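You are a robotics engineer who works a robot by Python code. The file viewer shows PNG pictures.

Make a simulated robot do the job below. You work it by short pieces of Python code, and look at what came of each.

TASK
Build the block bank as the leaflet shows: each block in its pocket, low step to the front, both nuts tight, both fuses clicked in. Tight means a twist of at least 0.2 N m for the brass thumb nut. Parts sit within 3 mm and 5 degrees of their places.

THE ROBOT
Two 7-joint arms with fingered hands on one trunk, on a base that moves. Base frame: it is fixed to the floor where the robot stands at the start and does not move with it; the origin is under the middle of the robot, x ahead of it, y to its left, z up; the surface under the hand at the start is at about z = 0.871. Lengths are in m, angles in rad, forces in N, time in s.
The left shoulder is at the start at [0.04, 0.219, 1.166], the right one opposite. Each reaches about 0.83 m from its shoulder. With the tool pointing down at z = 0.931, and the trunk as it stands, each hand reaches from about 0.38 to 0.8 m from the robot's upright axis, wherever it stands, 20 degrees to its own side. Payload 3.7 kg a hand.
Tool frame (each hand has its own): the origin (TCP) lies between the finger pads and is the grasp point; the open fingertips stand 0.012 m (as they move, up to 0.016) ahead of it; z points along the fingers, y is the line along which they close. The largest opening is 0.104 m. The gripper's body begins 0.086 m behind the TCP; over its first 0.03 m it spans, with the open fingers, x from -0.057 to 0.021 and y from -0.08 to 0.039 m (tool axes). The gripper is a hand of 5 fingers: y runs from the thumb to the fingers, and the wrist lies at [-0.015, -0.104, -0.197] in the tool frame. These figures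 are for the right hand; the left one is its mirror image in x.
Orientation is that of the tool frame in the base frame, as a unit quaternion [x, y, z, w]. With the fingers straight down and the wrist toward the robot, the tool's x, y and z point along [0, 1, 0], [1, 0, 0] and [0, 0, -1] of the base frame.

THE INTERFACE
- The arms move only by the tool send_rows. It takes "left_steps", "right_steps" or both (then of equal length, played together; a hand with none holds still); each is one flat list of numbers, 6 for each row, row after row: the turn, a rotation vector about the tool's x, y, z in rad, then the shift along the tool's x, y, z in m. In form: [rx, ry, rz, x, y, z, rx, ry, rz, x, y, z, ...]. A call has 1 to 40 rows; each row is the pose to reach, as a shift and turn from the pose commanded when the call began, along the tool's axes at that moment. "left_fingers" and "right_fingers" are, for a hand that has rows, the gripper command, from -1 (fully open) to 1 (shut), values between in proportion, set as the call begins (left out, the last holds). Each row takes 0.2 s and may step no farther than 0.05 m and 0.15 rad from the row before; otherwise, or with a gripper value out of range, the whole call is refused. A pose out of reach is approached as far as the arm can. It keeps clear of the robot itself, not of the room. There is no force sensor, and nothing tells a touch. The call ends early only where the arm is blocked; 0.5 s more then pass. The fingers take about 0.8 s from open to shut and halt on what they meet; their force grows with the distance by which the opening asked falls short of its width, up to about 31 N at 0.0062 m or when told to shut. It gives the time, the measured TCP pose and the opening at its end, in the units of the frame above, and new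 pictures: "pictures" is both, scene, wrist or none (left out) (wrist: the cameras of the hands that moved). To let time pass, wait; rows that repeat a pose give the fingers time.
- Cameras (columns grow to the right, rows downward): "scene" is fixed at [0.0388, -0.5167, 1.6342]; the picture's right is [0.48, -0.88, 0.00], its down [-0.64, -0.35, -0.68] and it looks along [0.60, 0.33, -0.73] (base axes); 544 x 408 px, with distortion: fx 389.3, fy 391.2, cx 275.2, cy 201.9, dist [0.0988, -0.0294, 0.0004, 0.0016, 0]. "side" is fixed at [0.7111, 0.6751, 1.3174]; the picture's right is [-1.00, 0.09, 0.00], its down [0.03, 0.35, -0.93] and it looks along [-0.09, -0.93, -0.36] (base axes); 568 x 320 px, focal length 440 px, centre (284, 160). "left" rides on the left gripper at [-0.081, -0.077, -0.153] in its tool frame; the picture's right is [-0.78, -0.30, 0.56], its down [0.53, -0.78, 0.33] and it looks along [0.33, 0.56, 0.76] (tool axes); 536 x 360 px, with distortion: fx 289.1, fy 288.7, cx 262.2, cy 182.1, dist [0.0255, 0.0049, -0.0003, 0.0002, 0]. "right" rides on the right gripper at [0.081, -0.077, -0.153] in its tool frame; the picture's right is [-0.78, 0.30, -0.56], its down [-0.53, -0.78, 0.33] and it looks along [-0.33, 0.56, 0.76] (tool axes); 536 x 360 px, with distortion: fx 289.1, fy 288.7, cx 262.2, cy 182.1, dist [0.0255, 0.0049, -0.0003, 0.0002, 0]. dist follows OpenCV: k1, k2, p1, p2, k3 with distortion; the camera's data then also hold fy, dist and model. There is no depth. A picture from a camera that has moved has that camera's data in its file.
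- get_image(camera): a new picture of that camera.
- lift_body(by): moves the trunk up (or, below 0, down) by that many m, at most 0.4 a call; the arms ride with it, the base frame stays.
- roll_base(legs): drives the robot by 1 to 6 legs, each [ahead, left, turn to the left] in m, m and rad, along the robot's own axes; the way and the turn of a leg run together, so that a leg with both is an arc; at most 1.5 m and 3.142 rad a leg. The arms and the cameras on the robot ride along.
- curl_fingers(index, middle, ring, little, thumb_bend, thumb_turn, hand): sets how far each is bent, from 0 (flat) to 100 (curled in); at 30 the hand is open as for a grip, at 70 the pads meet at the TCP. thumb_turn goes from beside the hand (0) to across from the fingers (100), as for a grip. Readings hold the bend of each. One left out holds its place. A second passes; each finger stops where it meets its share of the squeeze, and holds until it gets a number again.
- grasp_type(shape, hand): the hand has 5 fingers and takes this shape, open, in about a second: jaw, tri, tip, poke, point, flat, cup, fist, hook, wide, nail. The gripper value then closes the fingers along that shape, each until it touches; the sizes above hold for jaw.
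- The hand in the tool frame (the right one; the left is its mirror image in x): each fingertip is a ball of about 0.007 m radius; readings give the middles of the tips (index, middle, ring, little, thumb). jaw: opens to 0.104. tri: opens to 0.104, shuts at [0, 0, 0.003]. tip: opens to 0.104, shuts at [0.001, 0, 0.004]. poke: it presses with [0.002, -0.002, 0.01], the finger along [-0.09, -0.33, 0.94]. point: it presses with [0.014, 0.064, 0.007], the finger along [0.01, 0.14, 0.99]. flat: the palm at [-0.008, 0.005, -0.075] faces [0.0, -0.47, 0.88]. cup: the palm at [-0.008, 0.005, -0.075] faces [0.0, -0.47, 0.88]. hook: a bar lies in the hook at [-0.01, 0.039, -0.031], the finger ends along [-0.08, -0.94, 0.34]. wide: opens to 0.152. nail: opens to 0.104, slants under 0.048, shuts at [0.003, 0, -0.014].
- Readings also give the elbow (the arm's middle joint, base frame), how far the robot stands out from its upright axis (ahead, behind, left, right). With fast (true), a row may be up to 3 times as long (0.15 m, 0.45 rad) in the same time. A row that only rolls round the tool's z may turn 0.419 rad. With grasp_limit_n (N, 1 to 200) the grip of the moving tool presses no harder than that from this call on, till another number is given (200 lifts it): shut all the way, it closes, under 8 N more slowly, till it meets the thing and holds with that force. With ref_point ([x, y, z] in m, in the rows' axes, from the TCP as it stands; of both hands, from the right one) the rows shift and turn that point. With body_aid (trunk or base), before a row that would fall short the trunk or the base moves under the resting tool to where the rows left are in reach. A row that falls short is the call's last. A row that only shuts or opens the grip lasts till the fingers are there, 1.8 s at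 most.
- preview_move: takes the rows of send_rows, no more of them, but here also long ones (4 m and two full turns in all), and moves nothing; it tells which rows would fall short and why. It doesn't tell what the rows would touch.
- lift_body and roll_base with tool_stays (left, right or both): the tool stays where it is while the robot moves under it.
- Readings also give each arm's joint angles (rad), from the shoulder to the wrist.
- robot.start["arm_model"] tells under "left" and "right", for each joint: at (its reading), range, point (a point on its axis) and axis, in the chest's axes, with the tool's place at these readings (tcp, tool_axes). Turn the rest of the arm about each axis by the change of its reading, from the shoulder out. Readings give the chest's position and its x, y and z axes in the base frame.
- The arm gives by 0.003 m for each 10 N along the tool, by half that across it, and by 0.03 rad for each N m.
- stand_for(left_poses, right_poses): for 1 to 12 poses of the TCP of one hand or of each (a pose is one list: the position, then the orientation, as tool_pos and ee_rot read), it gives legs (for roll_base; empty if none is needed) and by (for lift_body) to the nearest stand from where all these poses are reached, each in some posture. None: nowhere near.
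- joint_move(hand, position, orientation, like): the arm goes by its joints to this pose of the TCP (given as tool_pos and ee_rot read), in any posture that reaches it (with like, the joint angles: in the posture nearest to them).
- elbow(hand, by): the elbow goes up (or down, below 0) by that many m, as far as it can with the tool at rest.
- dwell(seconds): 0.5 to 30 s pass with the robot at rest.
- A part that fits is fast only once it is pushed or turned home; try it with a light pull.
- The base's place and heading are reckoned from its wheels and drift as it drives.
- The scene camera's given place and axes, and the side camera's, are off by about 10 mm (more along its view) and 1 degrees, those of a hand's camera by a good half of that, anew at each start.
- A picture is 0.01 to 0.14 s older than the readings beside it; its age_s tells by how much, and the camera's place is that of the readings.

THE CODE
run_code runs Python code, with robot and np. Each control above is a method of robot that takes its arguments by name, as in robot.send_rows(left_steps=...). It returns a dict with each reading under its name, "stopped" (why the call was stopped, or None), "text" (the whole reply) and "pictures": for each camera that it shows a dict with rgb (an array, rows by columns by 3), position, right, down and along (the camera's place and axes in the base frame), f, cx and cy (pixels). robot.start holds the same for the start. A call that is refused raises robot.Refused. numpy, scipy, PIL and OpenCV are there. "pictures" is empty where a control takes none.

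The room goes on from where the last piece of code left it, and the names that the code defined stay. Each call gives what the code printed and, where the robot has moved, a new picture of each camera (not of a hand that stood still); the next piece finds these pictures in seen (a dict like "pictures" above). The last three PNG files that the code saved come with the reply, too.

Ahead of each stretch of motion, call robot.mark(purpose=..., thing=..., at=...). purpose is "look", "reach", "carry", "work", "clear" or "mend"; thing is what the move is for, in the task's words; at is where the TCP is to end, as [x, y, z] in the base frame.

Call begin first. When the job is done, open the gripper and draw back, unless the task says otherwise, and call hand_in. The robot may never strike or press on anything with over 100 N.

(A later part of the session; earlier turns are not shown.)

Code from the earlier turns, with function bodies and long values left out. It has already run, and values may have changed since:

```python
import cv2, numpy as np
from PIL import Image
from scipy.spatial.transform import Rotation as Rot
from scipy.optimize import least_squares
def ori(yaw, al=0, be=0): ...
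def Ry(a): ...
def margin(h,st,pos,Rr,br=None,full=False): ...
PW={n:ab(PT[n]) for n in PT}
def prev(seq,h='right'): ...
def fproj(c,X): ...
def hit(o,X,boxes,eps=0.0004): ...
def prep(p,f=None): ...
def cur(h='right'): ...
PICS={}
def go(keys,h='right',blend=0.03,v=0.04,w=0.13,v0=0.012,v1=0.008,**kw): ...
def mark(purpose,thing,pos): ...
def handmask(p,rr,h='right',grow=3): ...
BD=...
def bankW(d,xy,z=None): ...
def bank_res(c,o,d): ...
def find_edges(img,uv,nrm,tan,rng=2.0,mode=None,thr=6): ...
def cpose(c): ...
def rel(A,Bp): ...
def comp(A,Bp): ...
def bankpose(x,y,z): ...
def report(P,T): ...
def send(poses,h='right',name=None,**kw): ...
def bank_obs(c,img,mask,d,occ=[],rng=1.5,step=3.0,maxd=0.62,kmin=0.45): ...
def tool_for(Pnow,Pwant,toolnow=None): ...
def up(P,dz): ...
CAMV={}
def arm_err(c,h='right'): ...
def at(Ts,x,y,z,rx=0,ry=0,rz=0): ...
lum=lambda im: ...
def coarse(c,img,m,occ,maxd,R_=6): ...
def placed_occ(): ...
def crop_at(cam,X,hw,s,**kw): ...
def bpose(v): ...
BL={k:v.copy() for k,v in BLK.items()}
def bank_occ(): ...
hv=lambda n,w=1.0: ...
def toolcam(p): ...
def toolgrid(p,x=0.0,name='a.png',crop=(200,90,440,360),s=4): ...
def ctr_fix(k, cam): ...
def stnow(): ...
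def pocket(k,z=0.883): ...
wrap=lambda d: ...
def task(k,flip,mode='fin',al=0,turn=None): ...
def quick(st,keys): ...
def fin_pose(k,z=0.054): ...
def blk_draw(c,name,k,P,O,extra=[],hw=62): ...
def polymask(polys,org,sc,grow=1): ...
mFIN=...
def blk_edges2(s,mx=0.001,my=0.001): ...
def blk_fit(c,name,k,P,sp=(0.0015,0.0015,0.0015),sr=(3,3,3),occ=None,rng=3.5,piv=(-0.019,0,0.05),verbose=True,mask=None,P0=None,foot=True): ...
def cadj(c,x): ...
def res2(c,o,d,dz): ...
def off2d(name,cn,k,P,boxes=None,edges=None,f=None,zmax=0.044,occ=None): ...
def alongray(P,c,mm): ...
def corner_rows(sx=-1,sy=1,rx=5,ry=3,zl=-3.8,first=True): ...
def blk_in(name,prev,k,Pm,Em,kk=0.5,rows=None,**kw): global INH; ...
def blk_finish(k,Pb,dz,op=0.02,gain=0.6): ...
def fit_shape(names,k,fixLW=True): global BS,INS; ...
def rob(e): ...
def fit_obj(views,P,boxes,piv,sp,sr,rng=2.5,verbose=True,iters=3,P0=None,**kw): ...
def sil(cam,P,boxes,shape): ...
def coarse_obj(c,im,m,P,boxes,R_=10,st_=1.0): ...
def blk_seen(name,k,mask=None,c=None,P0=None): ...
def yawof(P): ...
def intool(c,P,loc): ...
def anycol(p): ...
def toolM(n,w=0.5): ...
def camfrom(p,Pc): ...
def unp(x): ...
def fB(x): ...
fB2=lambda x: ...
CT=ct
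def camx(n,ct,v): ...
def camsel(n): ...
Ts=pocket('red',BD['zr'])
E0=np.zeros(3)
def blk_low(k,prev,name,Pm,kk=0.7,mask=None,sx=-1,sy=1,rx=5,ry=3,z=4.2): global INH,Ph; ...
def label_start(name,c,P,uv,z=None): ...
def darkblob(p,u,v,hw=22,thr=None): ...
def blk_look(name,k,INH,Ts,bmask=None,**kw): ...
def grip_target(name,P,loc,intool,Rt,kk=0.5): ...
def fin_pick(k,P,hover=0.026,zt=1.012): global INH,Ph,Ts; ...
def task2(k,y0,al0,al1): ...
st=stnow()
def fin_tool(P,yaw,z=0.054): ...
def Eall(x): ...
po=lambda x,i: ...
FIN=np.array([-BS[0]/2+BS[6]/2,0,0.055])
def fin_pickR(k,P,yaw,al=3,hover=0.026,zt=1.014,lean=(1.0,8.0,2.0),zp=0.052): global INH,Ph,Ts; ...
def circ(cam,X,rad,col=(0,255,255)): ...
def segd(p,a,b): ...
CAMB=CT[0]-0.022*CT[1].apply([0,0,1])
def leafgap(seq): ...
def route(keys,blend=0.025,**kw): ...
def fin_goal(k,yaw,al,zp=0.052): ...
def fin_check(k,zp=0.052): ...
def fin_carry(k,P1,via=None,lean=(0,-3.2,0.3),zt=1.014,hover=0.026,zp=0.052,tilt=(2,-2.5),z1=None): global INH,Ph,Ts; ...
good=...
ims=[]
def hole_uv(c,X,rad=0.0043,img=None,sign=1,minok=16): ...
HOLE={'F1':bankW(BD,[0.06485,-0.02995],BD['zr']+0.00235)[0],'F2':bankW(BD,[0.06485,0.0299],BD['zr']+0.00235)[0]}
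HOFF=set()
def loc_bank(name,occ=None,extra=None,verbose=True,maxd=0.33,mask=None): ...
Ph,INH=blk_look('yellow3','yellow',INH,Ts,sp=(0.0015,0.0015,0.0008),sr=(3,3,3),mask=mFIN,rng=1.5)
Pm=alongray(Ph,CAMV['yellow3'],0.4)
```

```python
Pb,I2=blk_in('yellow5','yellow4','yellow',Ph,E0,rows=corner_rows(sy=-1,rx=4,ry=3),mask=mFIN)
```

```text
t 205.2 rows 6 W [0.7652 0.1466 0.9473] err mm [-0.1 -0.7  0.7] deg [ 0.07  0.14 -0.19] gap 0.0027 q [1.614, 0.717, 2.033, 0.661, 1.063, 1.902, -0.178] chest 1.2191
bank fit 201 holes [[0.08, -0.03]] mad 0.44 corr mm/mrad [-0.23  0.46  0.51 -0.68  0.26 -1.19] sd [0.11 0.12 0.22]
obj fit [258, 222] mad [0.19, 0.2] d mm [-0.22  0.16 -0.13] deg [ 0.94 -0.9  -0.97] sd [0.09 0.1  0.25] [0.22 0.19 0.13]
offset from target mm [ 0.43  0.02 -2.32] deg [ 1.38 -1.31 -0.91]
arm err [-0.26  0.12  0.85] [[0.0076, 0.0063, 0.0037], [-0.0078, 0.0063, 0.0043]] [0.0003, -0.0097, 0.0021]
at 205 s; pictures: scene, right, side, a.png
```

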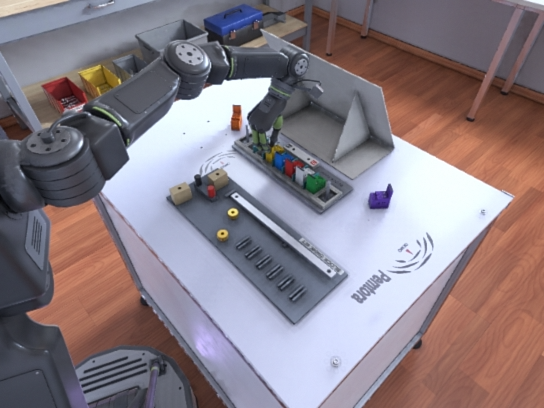

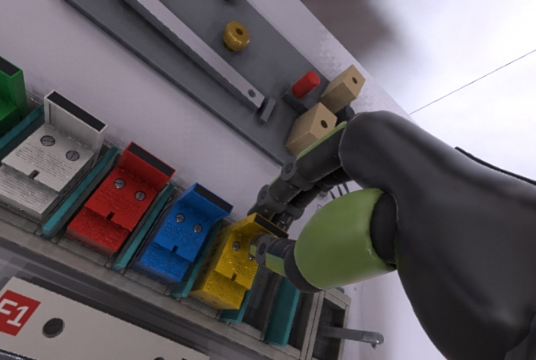

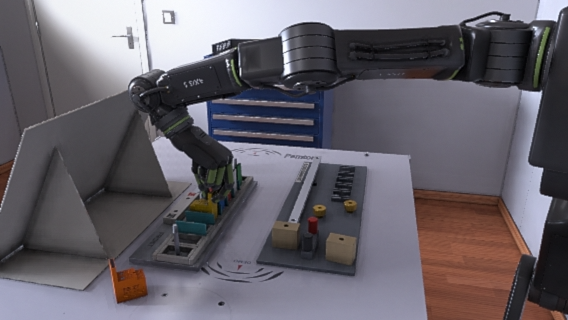

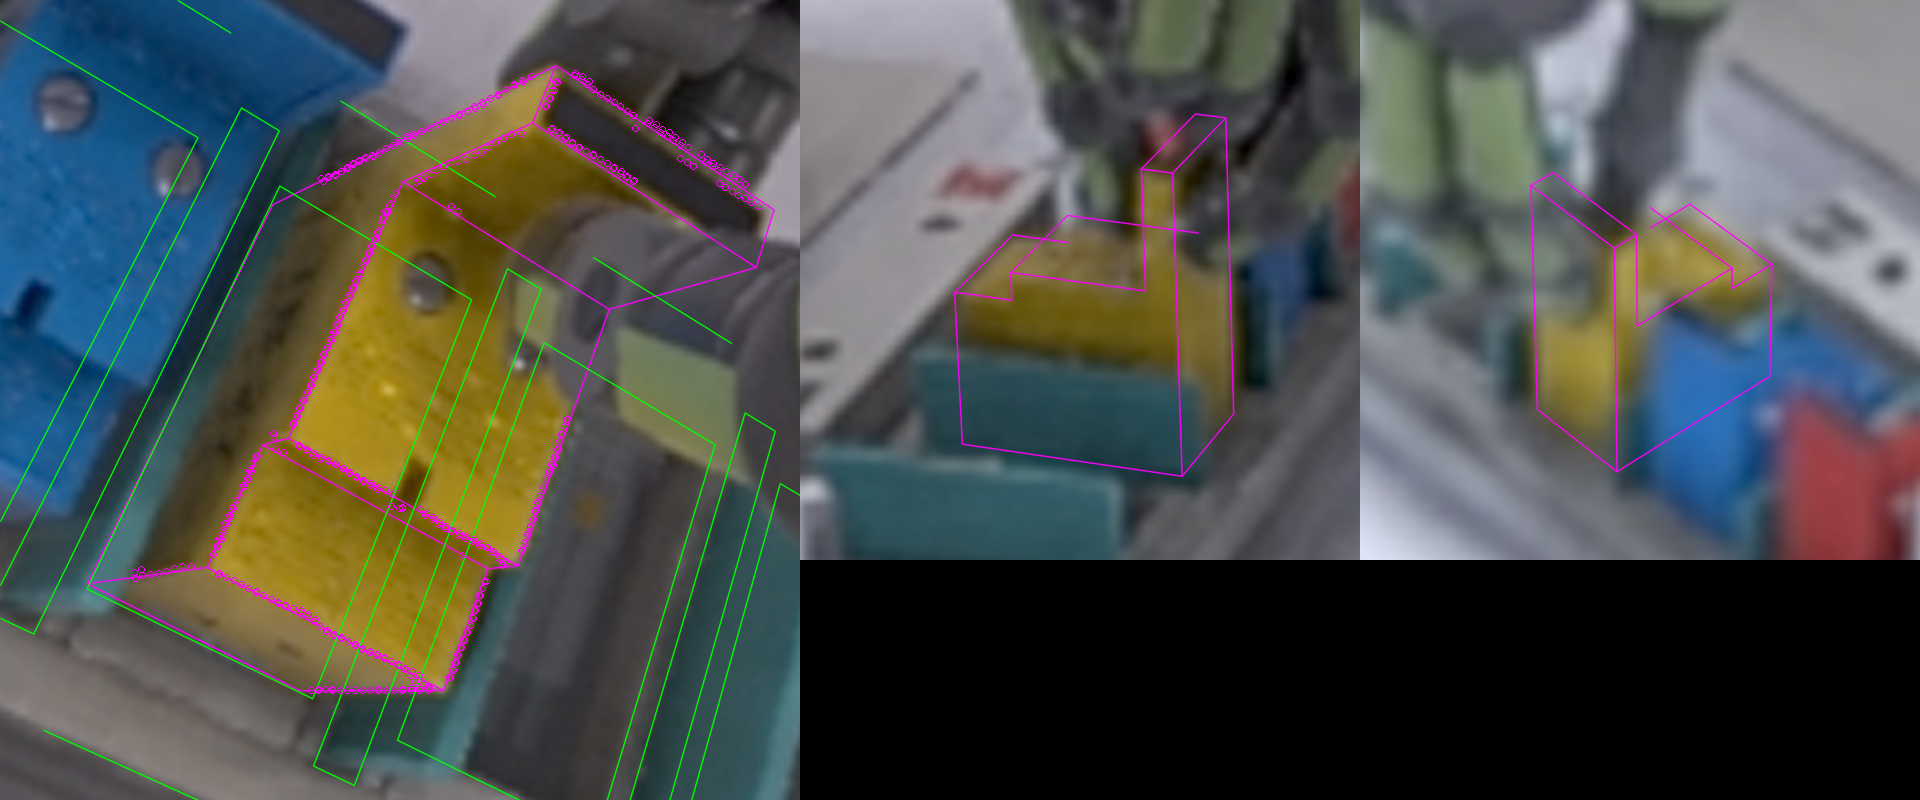

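```python
blk_finish('yellow',Pb,0.0082)
p0,R0_=cur()
for al,be in((8,0),(8,6),(8,-6),(8,10)):
    G=fin_goal('purple',318.8,al);G=(G[0],G[1]*Rot.from_euler('y',be,degrees=True))
    keys=[((p0[0],p0[1],0.982),ori(180,5)),(np.array([0.76,-0.08,0.982]),ori(235,8)),(np.r_[G[0][0]-0.01,G[0][1]-0.015,0.975],G[1]),up(G,0.03),G]
    print(al,be,leafgap([G]),G[0]+G[1].apply(CAMB));seq=route(keys,v0=0.012,v1=0.007)
```

```text
t 205.9 rows 2 W [0.7651 0.1461 0.9376] err mm [ 0.1 -1.1 -0.8] deg [ 0.16  0.08 -0.19] gap 0.0027 q [1.592, 0.723, 2.049, 0.648, 1.073, 1.894, -0.173] chest 1.2191
t 207.2 rows 1 W [0.7652 0.1459 0.9371] err mm [ 0.2 -1.4 -1.3] deg [ 0.19 -0.08 -0.19] gap 0.0211 q [1.592, 0.724, 2.051, 0.649, 1.073, 1.892, -0.173] chest 1.2191
8 0 0.03 [ 0.8937 -0.0591  1.1028]
rows 24 leaflet gap 0.02 every row is in reach
8 6 0.04 [ 0.8829 -0.0731  1.1108]
rows 24 leaflet gap 0.03 every row is in reach
8 -6 0.023 [ 0.9037 -0.0456  1.093 ]
rows 24 leaflet gap 0.009 every row is in reach
8 10 0.049 [ 0.8753 -0.0827  1.1151]
rows 24 leaflet gap 0.036 every row is in reach
at 207 s; pictures: scene, right, side
```

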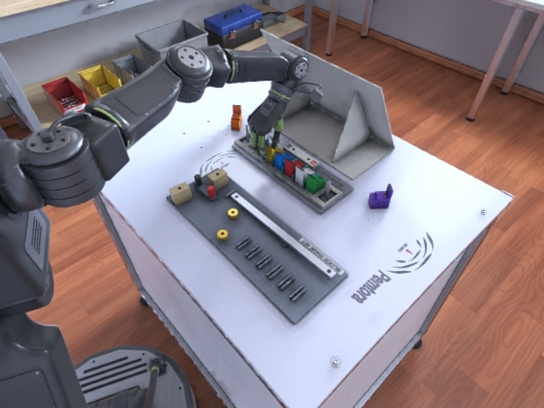

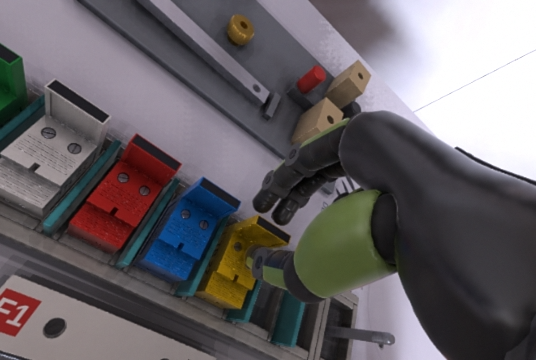

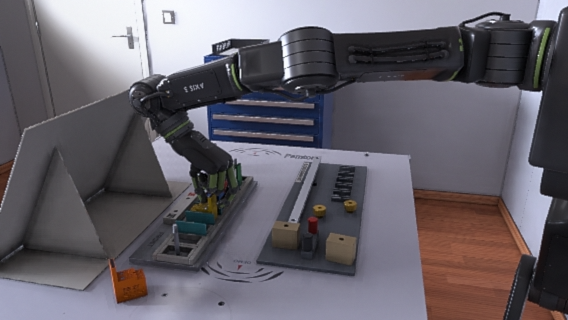

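```python
Q=pocket('purple');b_=Q[0]+Q[1].apply(FIN)
for al in(3,5,7):print(al,[[round(float(margin('right',st,b_+[0,0,dz],ori(180,al,be),1)),2) for dz in(0,0.04)] for be in(0,4,6)])
def fin_goal(k,yaw,al,be=0,zp=0.052):
    P=bpose(BL[k]);Rt=ori(yaw+wrap(yawof(P)+180-yaw),al,be);return (P[0]+P[1].apply([FIN[0],0,zp])-Rt.apply([0.001,-0.001,0.004]),Rt)
G=fin_goal('purple',318.8,9,5)
keys=[((p0[0],p0[1],0.982),ori(180,5)),(np.array([0.76,-0.08,0.982]),ori(235,8)),(np.r_[G[0][0]-0.012,G[0][1]-0.018,0.975],G[1]),up(G,0.03),G]
seq=route(keys,v0=0.012,v1=0.007);mark('reach','purple block',G[0])
send(seq,name='purple1');P1=fin_check('purple')
```

```text
3 [[0.11, 0.12], [0.01, 0.09], [-0.09, 0.07]]
5 [[0.22, 0.19], [0.19, 0.17], [0.15, 0.16]]
7 [[0.28, 0.25], [0.26, 0.23], [0.24, 0.22]]
rows 24 leaflet gap 0.029 every row is in reach
t 212.4 rows 24 W [ 0.8868 -0.1696  0.9301] err mm [-2.2  0.   3.4] deg [-0.02  0.17 -0.28] gap 0.0211 q [2.487, 1.299, 1.878, 0.785, 0.391, 0.56, -2.92] chest 1.2193
obj fit [360, 256] mad [0.13, 0.22] d mm [-0.49 -1.32 -1.3 ] deg [-0.21  0.32  0.5 ] sd [0.06 0.07 0.26] [0.08 0.11 0.11]
fin in tool [2.78 0.46 6.86]
at 212 s; pictures: scene, right, side, a.png
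```

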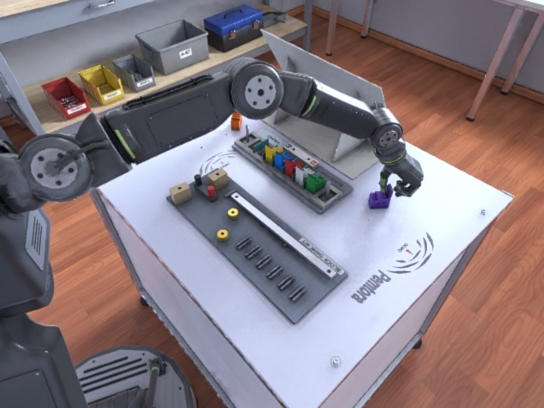

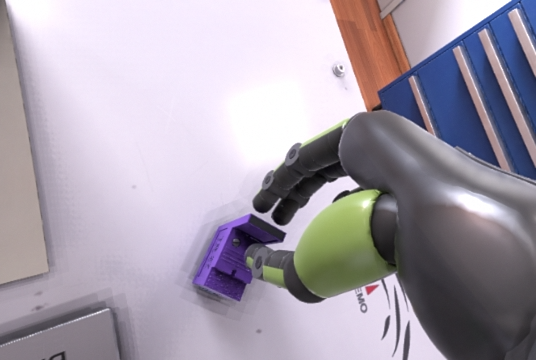

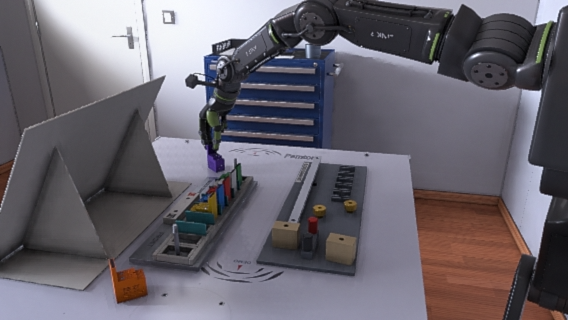

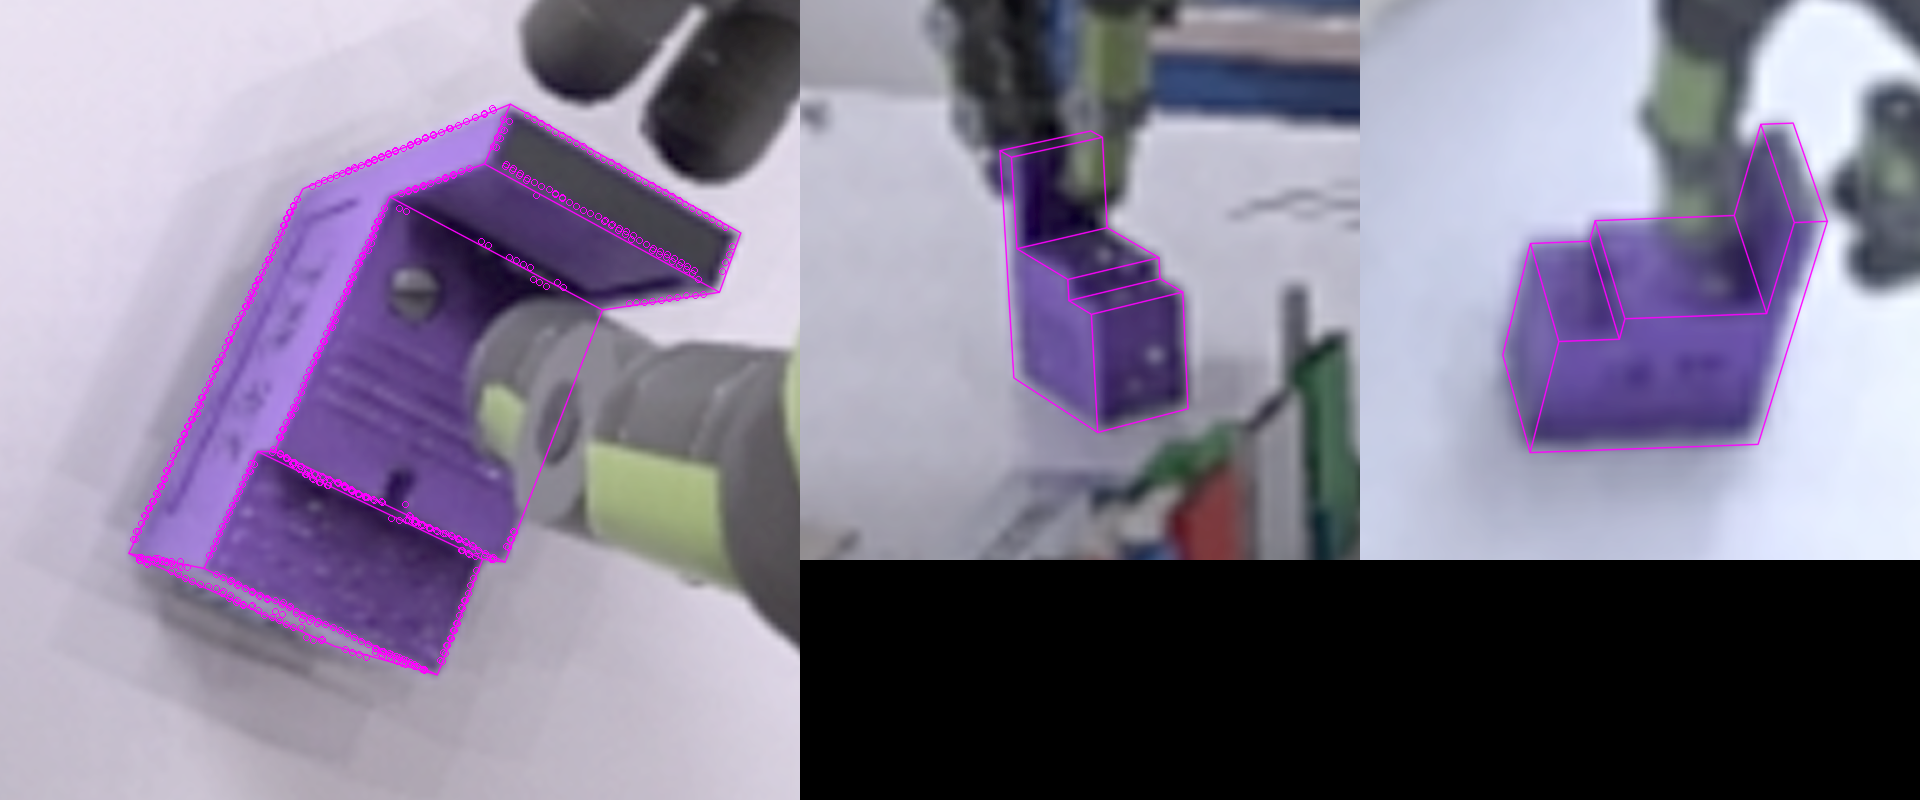

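```python
p0,R0_=cur()
fin_carry('purple',P1,via=[(np.array([0.84,-0.175,1.008]),ori(305,9,5)),(np.array([0.745,-0.05,1.016]),ori(230,9,3))],z1=0.965,lean=(0,-4.5,-0.5),tilt=(3,-3))
```

```text
tool at place [7.8 1.8 1. ]
rows 24 leaflet gap 0.033 every row is in reach
t 213.9 rows 1 W [ 0.8866 -0.1697  0.9297] err mm [-2.4 -0.1  3. ] deg [-0.02  0.17 -0.28] gap 0.0037 q [2.487, 1.299, 1.878, 0.787, 0.391, 0.56, -2.92] chest 1.2193
[[0.0077, 0.0065, 0.0048], [-0.0088, 0.0067, 0.0042], [-0.025, -0.0066, -0.0597], [-0.0353, -0.0074, -0.0663], [0.0001, -0.0098, 0.0025]]
t 219.1 rows 24 W [0.7654 0.1885 0.9782] err mm [ 2.2  2.6 -0.3] deg [-0.07  0.37  0.02] gap 0.0039 q [1.721, 0.565, 1.97, 0.799, 1.047, 1.833, -0.113] chest 1.2207
bank fit 143 holes [[0.01, -0.19]] mad 0.15 corr mm/mrad [ 0.97  0.76 -0.39  1.78  0.02 -0.23] sd [0.17 0.18 0.29]
obj fit [261, 125] mad [0.16, 0.15] d mm [-0.19 -0.7   0.66] deg [-0.14 -3.07  0.17] sd [0.1 0.1 0.3] [0.12 0.13 0.14]
offset from target mm [ 4.23  1.28 28.17] deg [ 2.92 -5.89  0.08]
arm err [ 2.06  2.05 -0.57] [[0.0092, 0.0074, 0.0037], [-0.0087, 0.0073, 0.004]] [0.0001, -0.0098, 0.0025]
bank fit 142 holes [[0.01, -0.18]] mad 0.16 corr mm/mrad [ 0.96  0.77 -0.37  1.67 -0.02 -0.26] sd [0.17 0.18 0.29]
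obj fit [261, 125] mad [0.16, 0.15] d mm [ 0.03 -0.03  0.1 ] deg [ 0.01  0.03 -0.01] sd [0.11 0.1  0.3 ] [0.11 0.13 0.14]
offset from target mm [ 4.22  1.25 28.29] deg [ 2.93 -5.86  0.08]
arm err [ 2.05  2.05 -0.54] [[0.0092, 0.0074, 0.0037], [-0.0087, 0.0073, 0.004]] [0.0001, -0.0098, 0.0025]
fin in tool [ 3.56 -1.1   5.59]
at 219 s; pictures: scene, right, side, a.png
```

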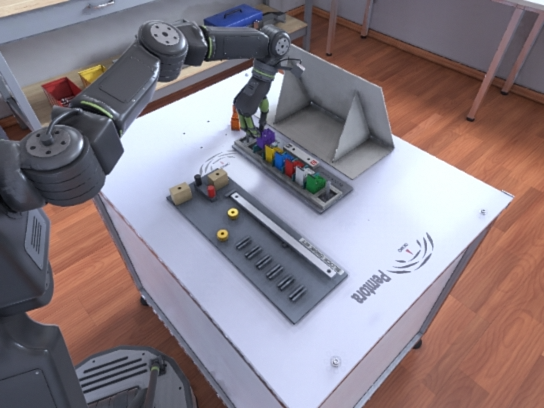

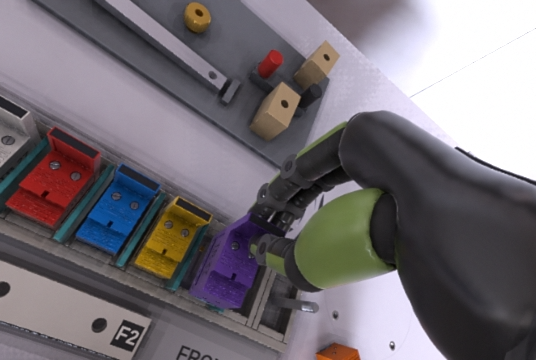

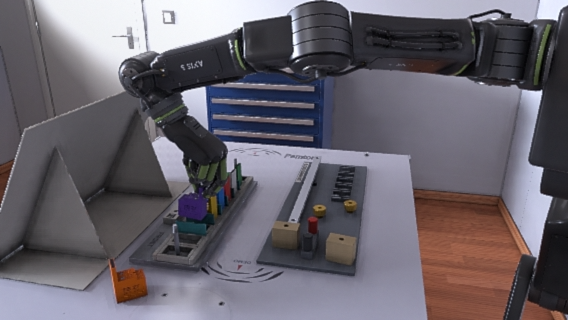

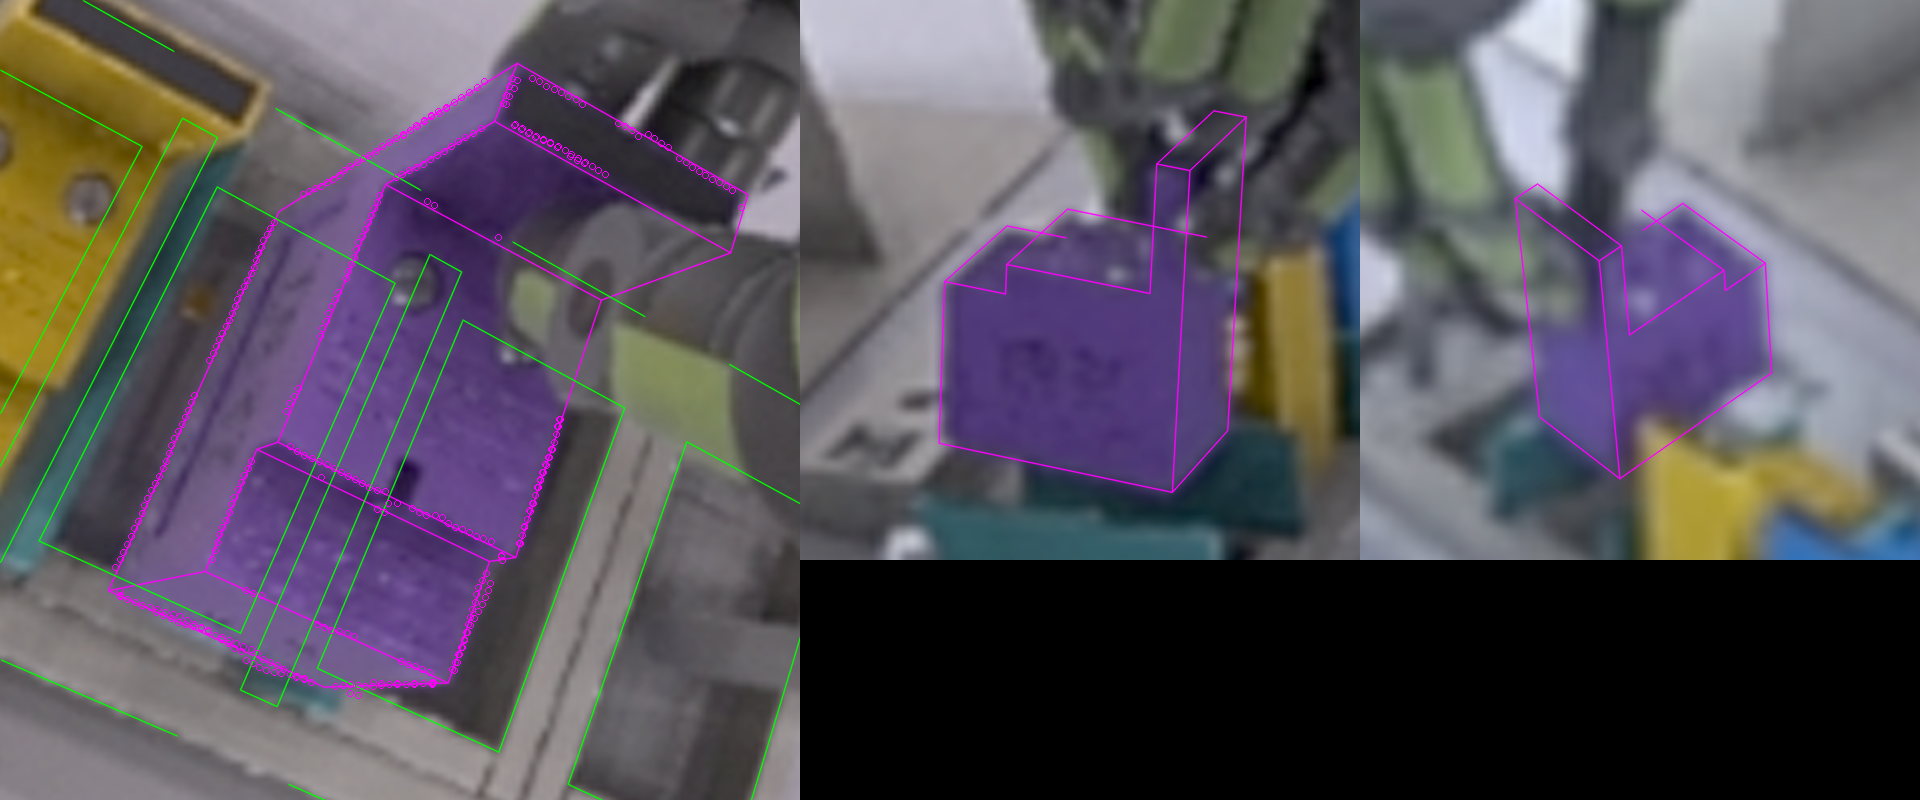

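```python
def lean_rows(rx=4,ry=4,rx1=2.5,ry1=3.5,sy=-1):
    L=[(0.8,-0.8,3.4,0),(0.8,-0.8,1.3,0),(0.3,0.8,0.9,0),(-0.8,0.9,0.0,0.3),(-0.8,0.8,-1.6,0.7),(-0.4,0.5,-3.3,1),(-0.1,0.2,-5.0,1)]
    return [at(Ts,x,sy*y,z,-sy*(rx+(rx1-rx)*t),-(ry+(ry1-ry)*t)) for x,y,z,t in L]
Pm=alongray(Ph,CAMV['purple3'],0.4);report(Pm,Ts)
seq=[tool_for(Pm,w_) for w_ in [at(Ts,0,0,18,3,-5)]+lean_rows()+[at(Ts,0,0,-9.5,2.5,-3.5)]];print([round(float(margin('right',st,*s_,1)),2) for s_ in seq],prev(seq)[:100],leafgap(seq))
def blk_low(k,prev_,name,Pm,kk=0.7,mask=None,sx=-1,sy=1,rx=5,ry=3,z=4.2):
    global Ph,INH
    INH=rel(cpose(CAMV[prev_]),Pm);e=arm_err(CAMV[prev_]);Pn=(Pm[0]-kk*e,Pm[1]);now=np.degrees(rel(Ts,Pm)[1].as_rotvec())
    T1=tool_for(Pn,at(Ts,0,0,18,(now[0]-sy*rx)/2,(now[1]+sx*ry)/2));T2=tool_for(Pn,at(Ts,-sx*0.8,-sy*0.8,z,-sy*rx,sx*ry))
    go([T1,T2],blend=0.004,v=0.012,w=0.06,v0=0.008,v1=0.005,name=name)
    Ph,INH=blk_look(name,k,INH,Ts,sp=(0.0005,0.0005,0.0002),sr=(1,1,1),rng=1.5,mask=mFIN if mask is None else mask)
blk_low('purple','purple3','purple4',Pm,sy=-1,rx=4,ry=4,z=4.8,kk=0.5)
```

```text
offset from target mm [ 4.15  1.41 27.89] deg [ 2.93 -5.86  0.08]
[0.29, 0.26, 0.26, 0.27, 0.27, 0.26, 0.25, 0.25, 0.25] every row is in reach
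right fingertips at the last pose, as now bent (base frame): [[0.752, -0.059,  0.047
t 220.2 rows 3 W [0.7634 0.1851 0.9569] err mm [ 0.7 -0.2  0.9] deg [-0.04 -0.02 -0.11] gap 0.0039 q [1.67, 0.602, 2.014, 0.761, 1.07, 1.831, -0.115] chest 1.2207
bank fit 167 holes [[-0.02, -0.06]] mad 0.15 corr mm/mrad [ 1.03 -0.15 -0.54  1.45 -0.23 -0.11] sd [0.13 0.15 0.26]
obj fit [167, 94] mad [0.15, 0.15] d mm [ 0.03 -0.07 -0.06] deg [-0.1  -0.25 -0.31] sd [0.07 0.08 0.17] [0.25 0.14 0.18]
offset from target mm [ 1.62 -0.77  5.09] deg [ 3.91 -4.45 -0.38]
arm err [ 1.38 -0.25 -0.11] [[0.0092, 0.0074, 0.0037], [-0.0087, 0.0073, 0.004]] [0.0001, -0.0098, 0.0025]
at 220 s; pictures: scene, right, side, a.png
```

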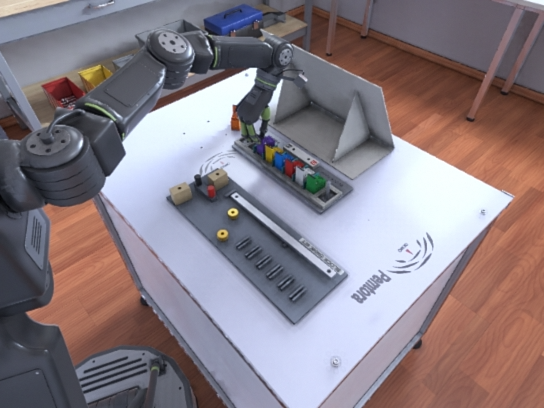

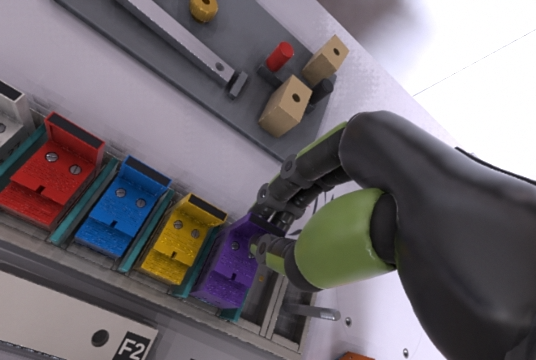

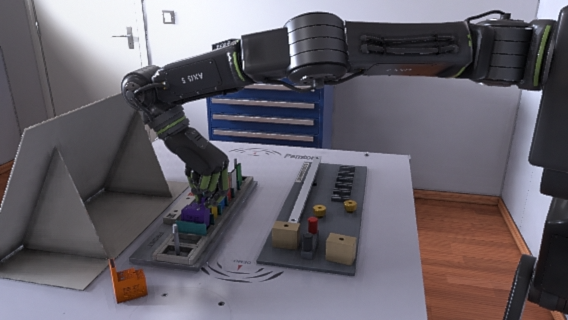

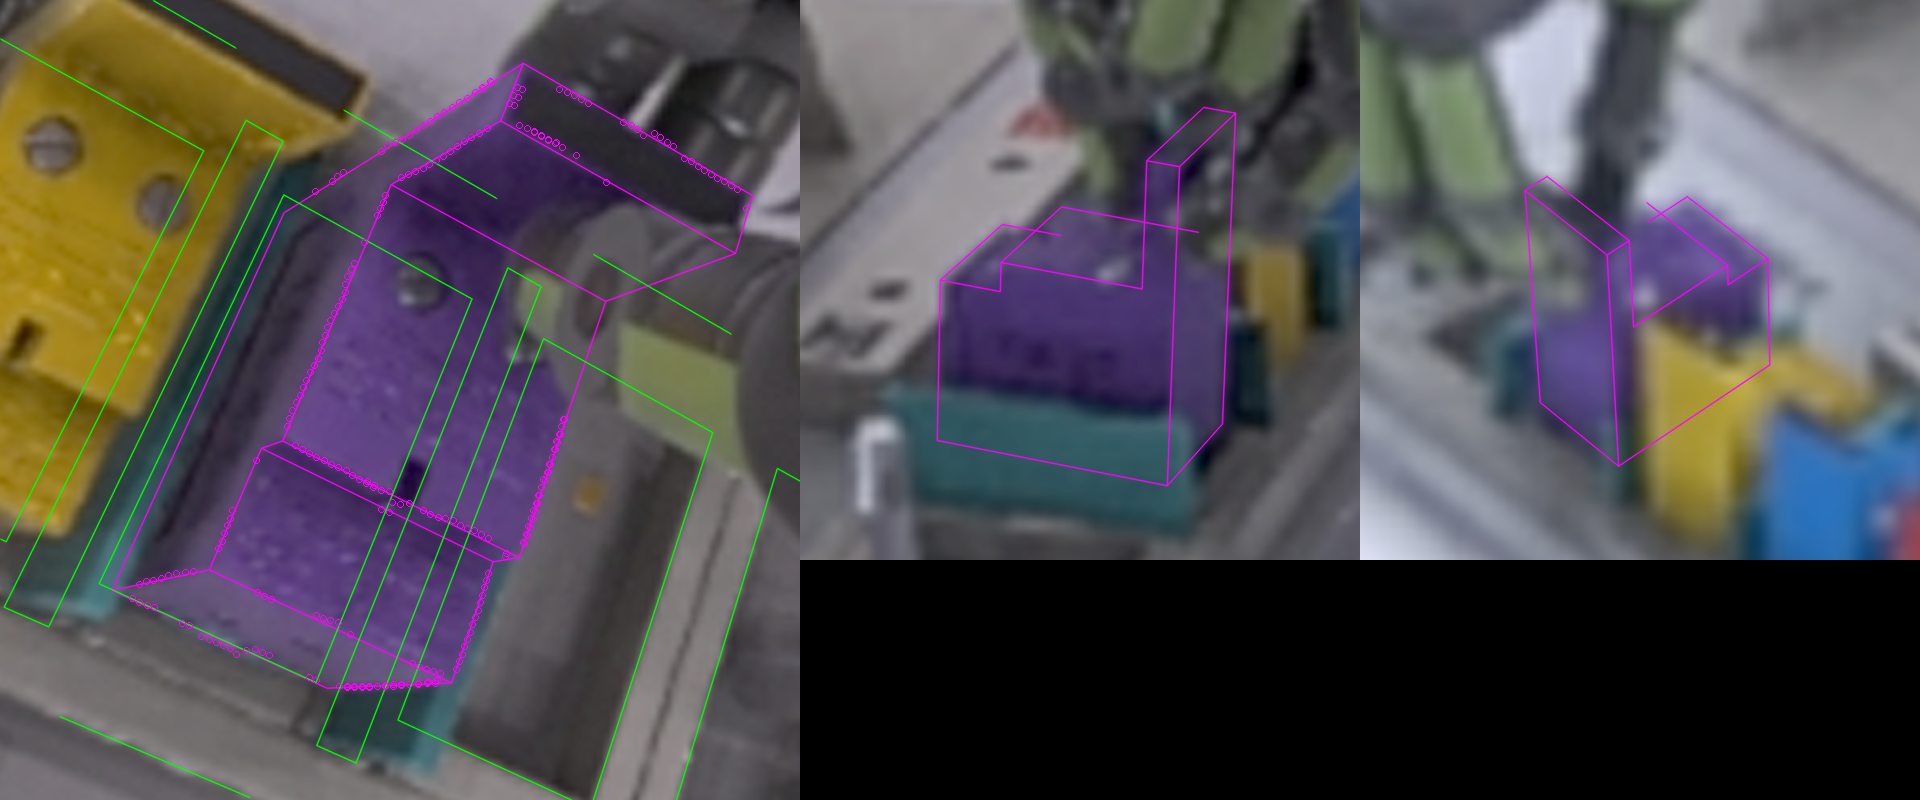

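```python
Pb,I2=blk_in('purple5','purple4','purple',Ph,E0,kk=0.3,rows=lean_rows(),mask=mFIN)
```

```text
t 221.8 rows 7 W [0.7634 0.186  0.9466] err mm [ 1.1 -1.   0.3] deg [0.06 0.01 0.12] gap 0.004 q [1.627, 0.616, 2.033, 0.698, 1.073, 1.847, -0.08] chest 1.2207
bank fit 158 holes [[-0.0, -0.2]] mad 0.14 corr mm/mrad [0.3  0.82 0.07 2.83 0.18 0.21] sd [0.11 0.13 0.24]
obj fit [158, 101] mad [0.15, 0.2] d mm [0.09 0.19 0.12] deg [ 0.46  0.37 -0.69] sd [0.12 0.12 0.34] [0.33 0.24 0.21]
offset from target mm [-0.49  0.85 -4.72] deg [ 3.12 -3.07 -0.54]
arm err [0.85 0.32 0.21] [[0.0092, 0.0074, 0.0037], [-0.0086, 0.007, 0.0027]] [0.0001, -0.0098, 0.0025]
at 222 s; pictures: scene, right, side, a.png
```

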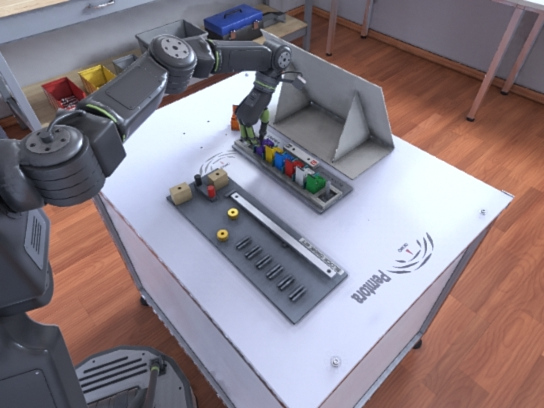

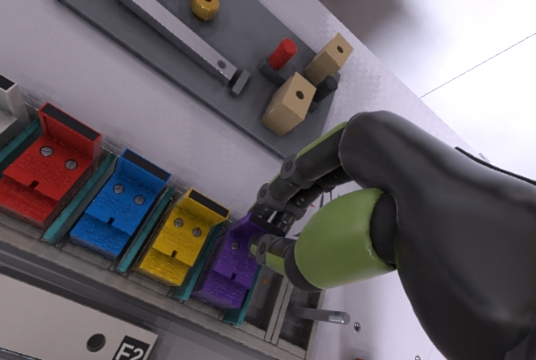

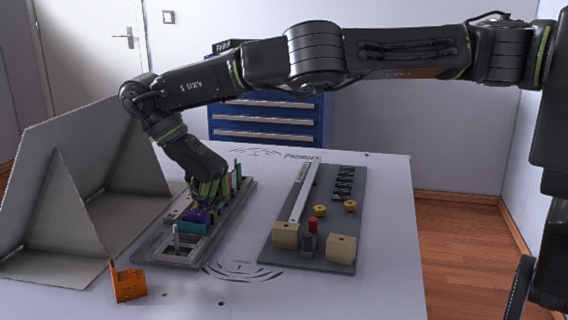

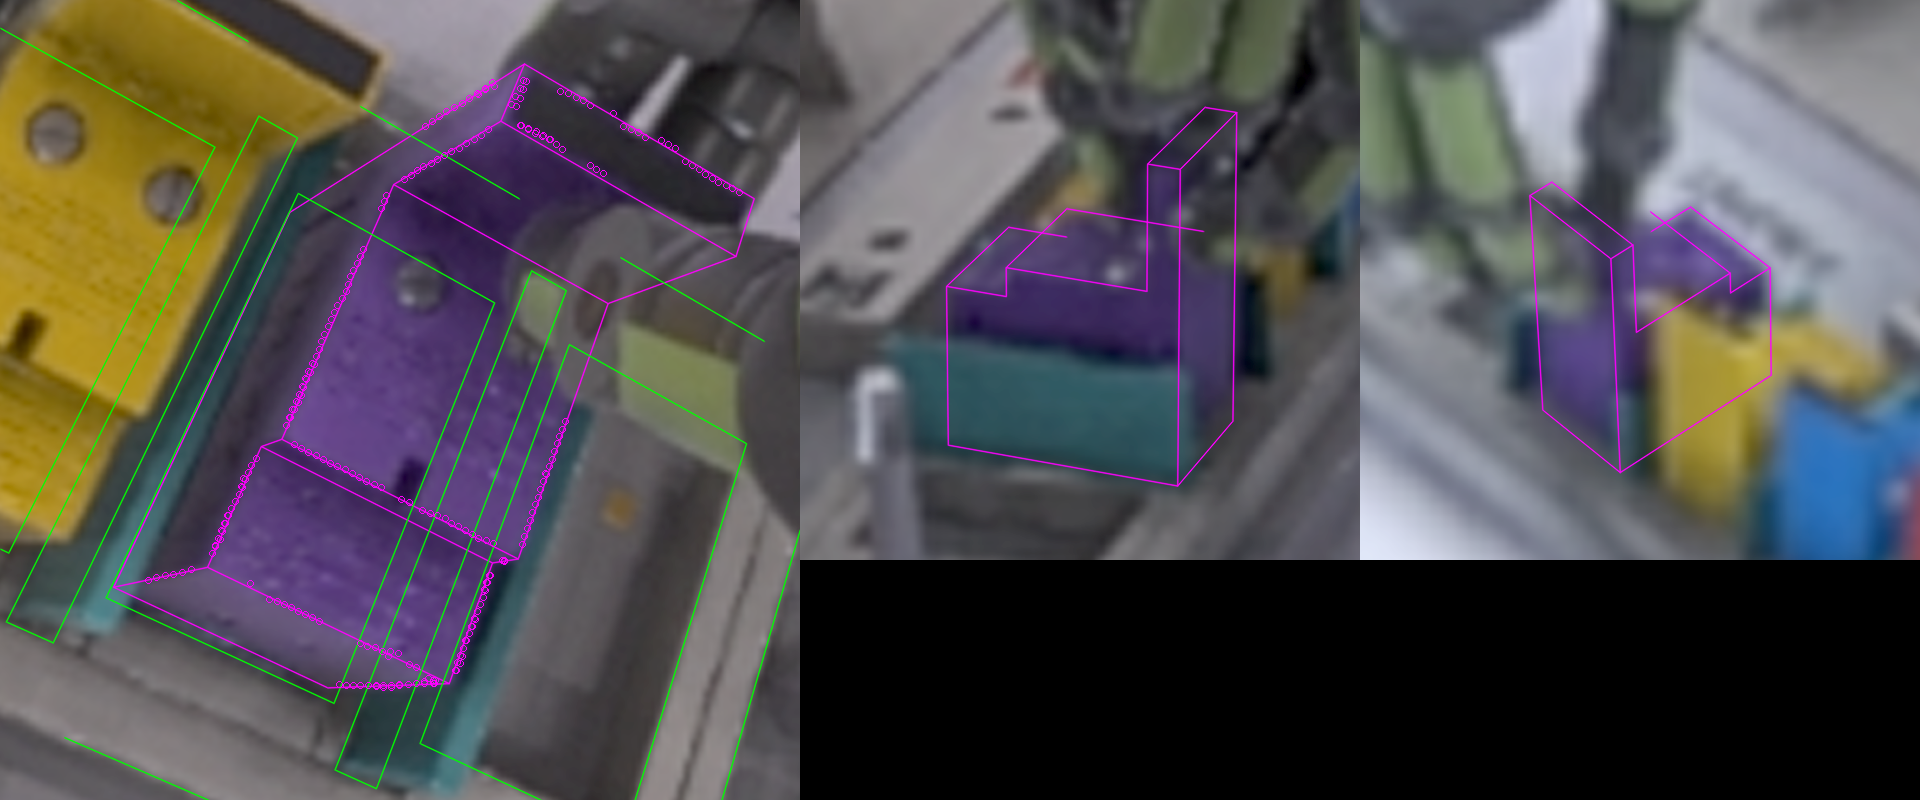

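```python
blk_finish('purple',Pb,0.005,gain=0.2)
Q=pocket('orange');b_=Q[0]+Q[1].apply(FIN)
for al in(2,4,5.5,7):print(al,[[round(float(margin('right',st,b_+[0,0,dz],ori(180,al,be),1)),2) for dz in(0,0.04,0.07)] for be in(0,-5,-10,-15)])
for be in(0,-8):
    G=fin_goal('orange',38.5,2,be);print(G[0],margin('right',st,*G,1),leafgap([G]),leafgap([up(G,0.08)]))
print(BL['orange'])
```

```text
t 222.4 rows 2 W [0.7633 0.1875 0.9425] err mm [0.9 0.6 1.2] deg [0.07 0.   0.03] gap 0.004 q [1.613, 0.623, 2.042, 0.682, 1.08, 1.845, -0.07] chest 1.2207
t 223.7 rows 1 W [0.7633 0.1879 0.9428] err mm [0.9 1.  1.5] deg [0.07 0.   0.03] gap 0.0212 q [1.613, 0.621, 2.042, 0.682, 1.08, 1.843, -0.072] chest 1.2207
2 [[-1.0, -1.0, -1.0], [-1.0, -0.08, -0.01], [-0.08, 0.08, 0.08], [0.05, 0.15, 0.13]]
4 [[-1.0, 0.03, 0.05], [0.06, 0.15, 0.11], [0.15, 0.2, 0.15], [0.21, 0.23, 0.18]]
5.5 [[0.08, 0.16, 0.12], [0.18, 0.2, 0.16], [0.25, 0.23, 0.18], [0.3, 0.26, 0.21]]
7 [[0.19, 0.2, 0.17], [0.27, 0.24, 0.2], [0.33, 0.27, 0.22], [0.36, 0.3, 0.24]]
[0.8403 0.3741 0.927 ] 0.6559104395393258 0.079 0.052
[0.84   0.3746 0.9271] 0.5979877999378576 0.09 0.06
[ 0.8233  0.3619 -2.4682]
at 224 s; pictures: scene, right, side
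```

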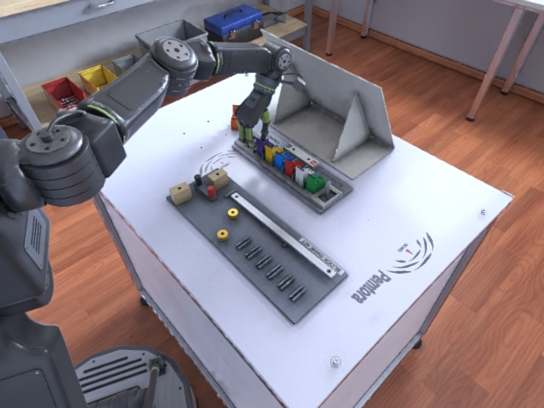

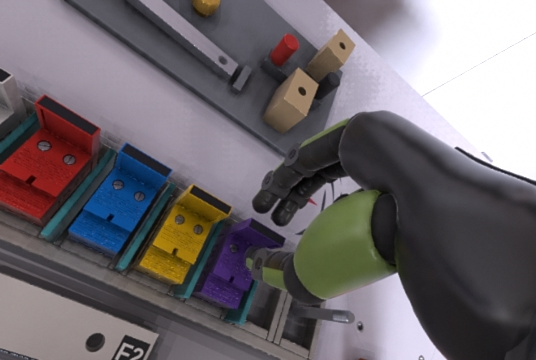

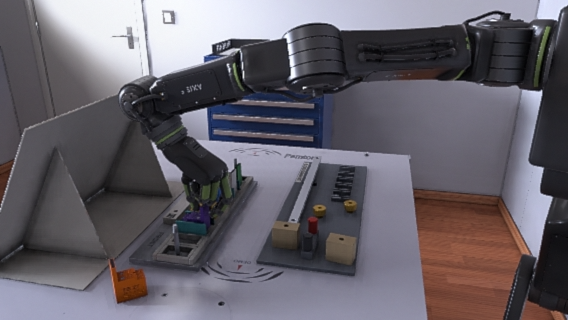

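```python
p0,R0_=cur();G=fin_goal('orange',38.5,4,-7)
keys=[((p0[0],p0[1],0.984),ori(178,7,0)),(np.array([0.785,0.29,0.984]),ori(105,6,-4)),(np.r_[G[0][:2],0.975],G[1]),G]
seq=route(keys,v0=0.012,v1=0.007);mark('reach','orange block',G[0])
assert leafgap(seq)>0.025
send(seq,name='orange1');P1=fin_check('orange')
```

```text
rows 23 leaflet gap 0.05 every row is in reach
t 229.2 rows 23 W [0.8409 0.3732 0.9283] err mm [ 0.7 -1.4  1.3] deg [-0.03  0.26 -0.07] gap 0.0212 q [1.632, 0.223, 2.018, 1.03, 1.698, 0.744, 2.136] chest 1.2216
obj fit [346, 319] mad [0.19, 0.18] d mm [-0.71  0.65  0.13] deg [0.17 0.27 0.23] sd [0.06 0.09 0.19] [0.09 0.1  0.11]
fin in tool [ 1.38 -0.36  4.33]
at 229 s; pictures: scene, right, side, a.png
```

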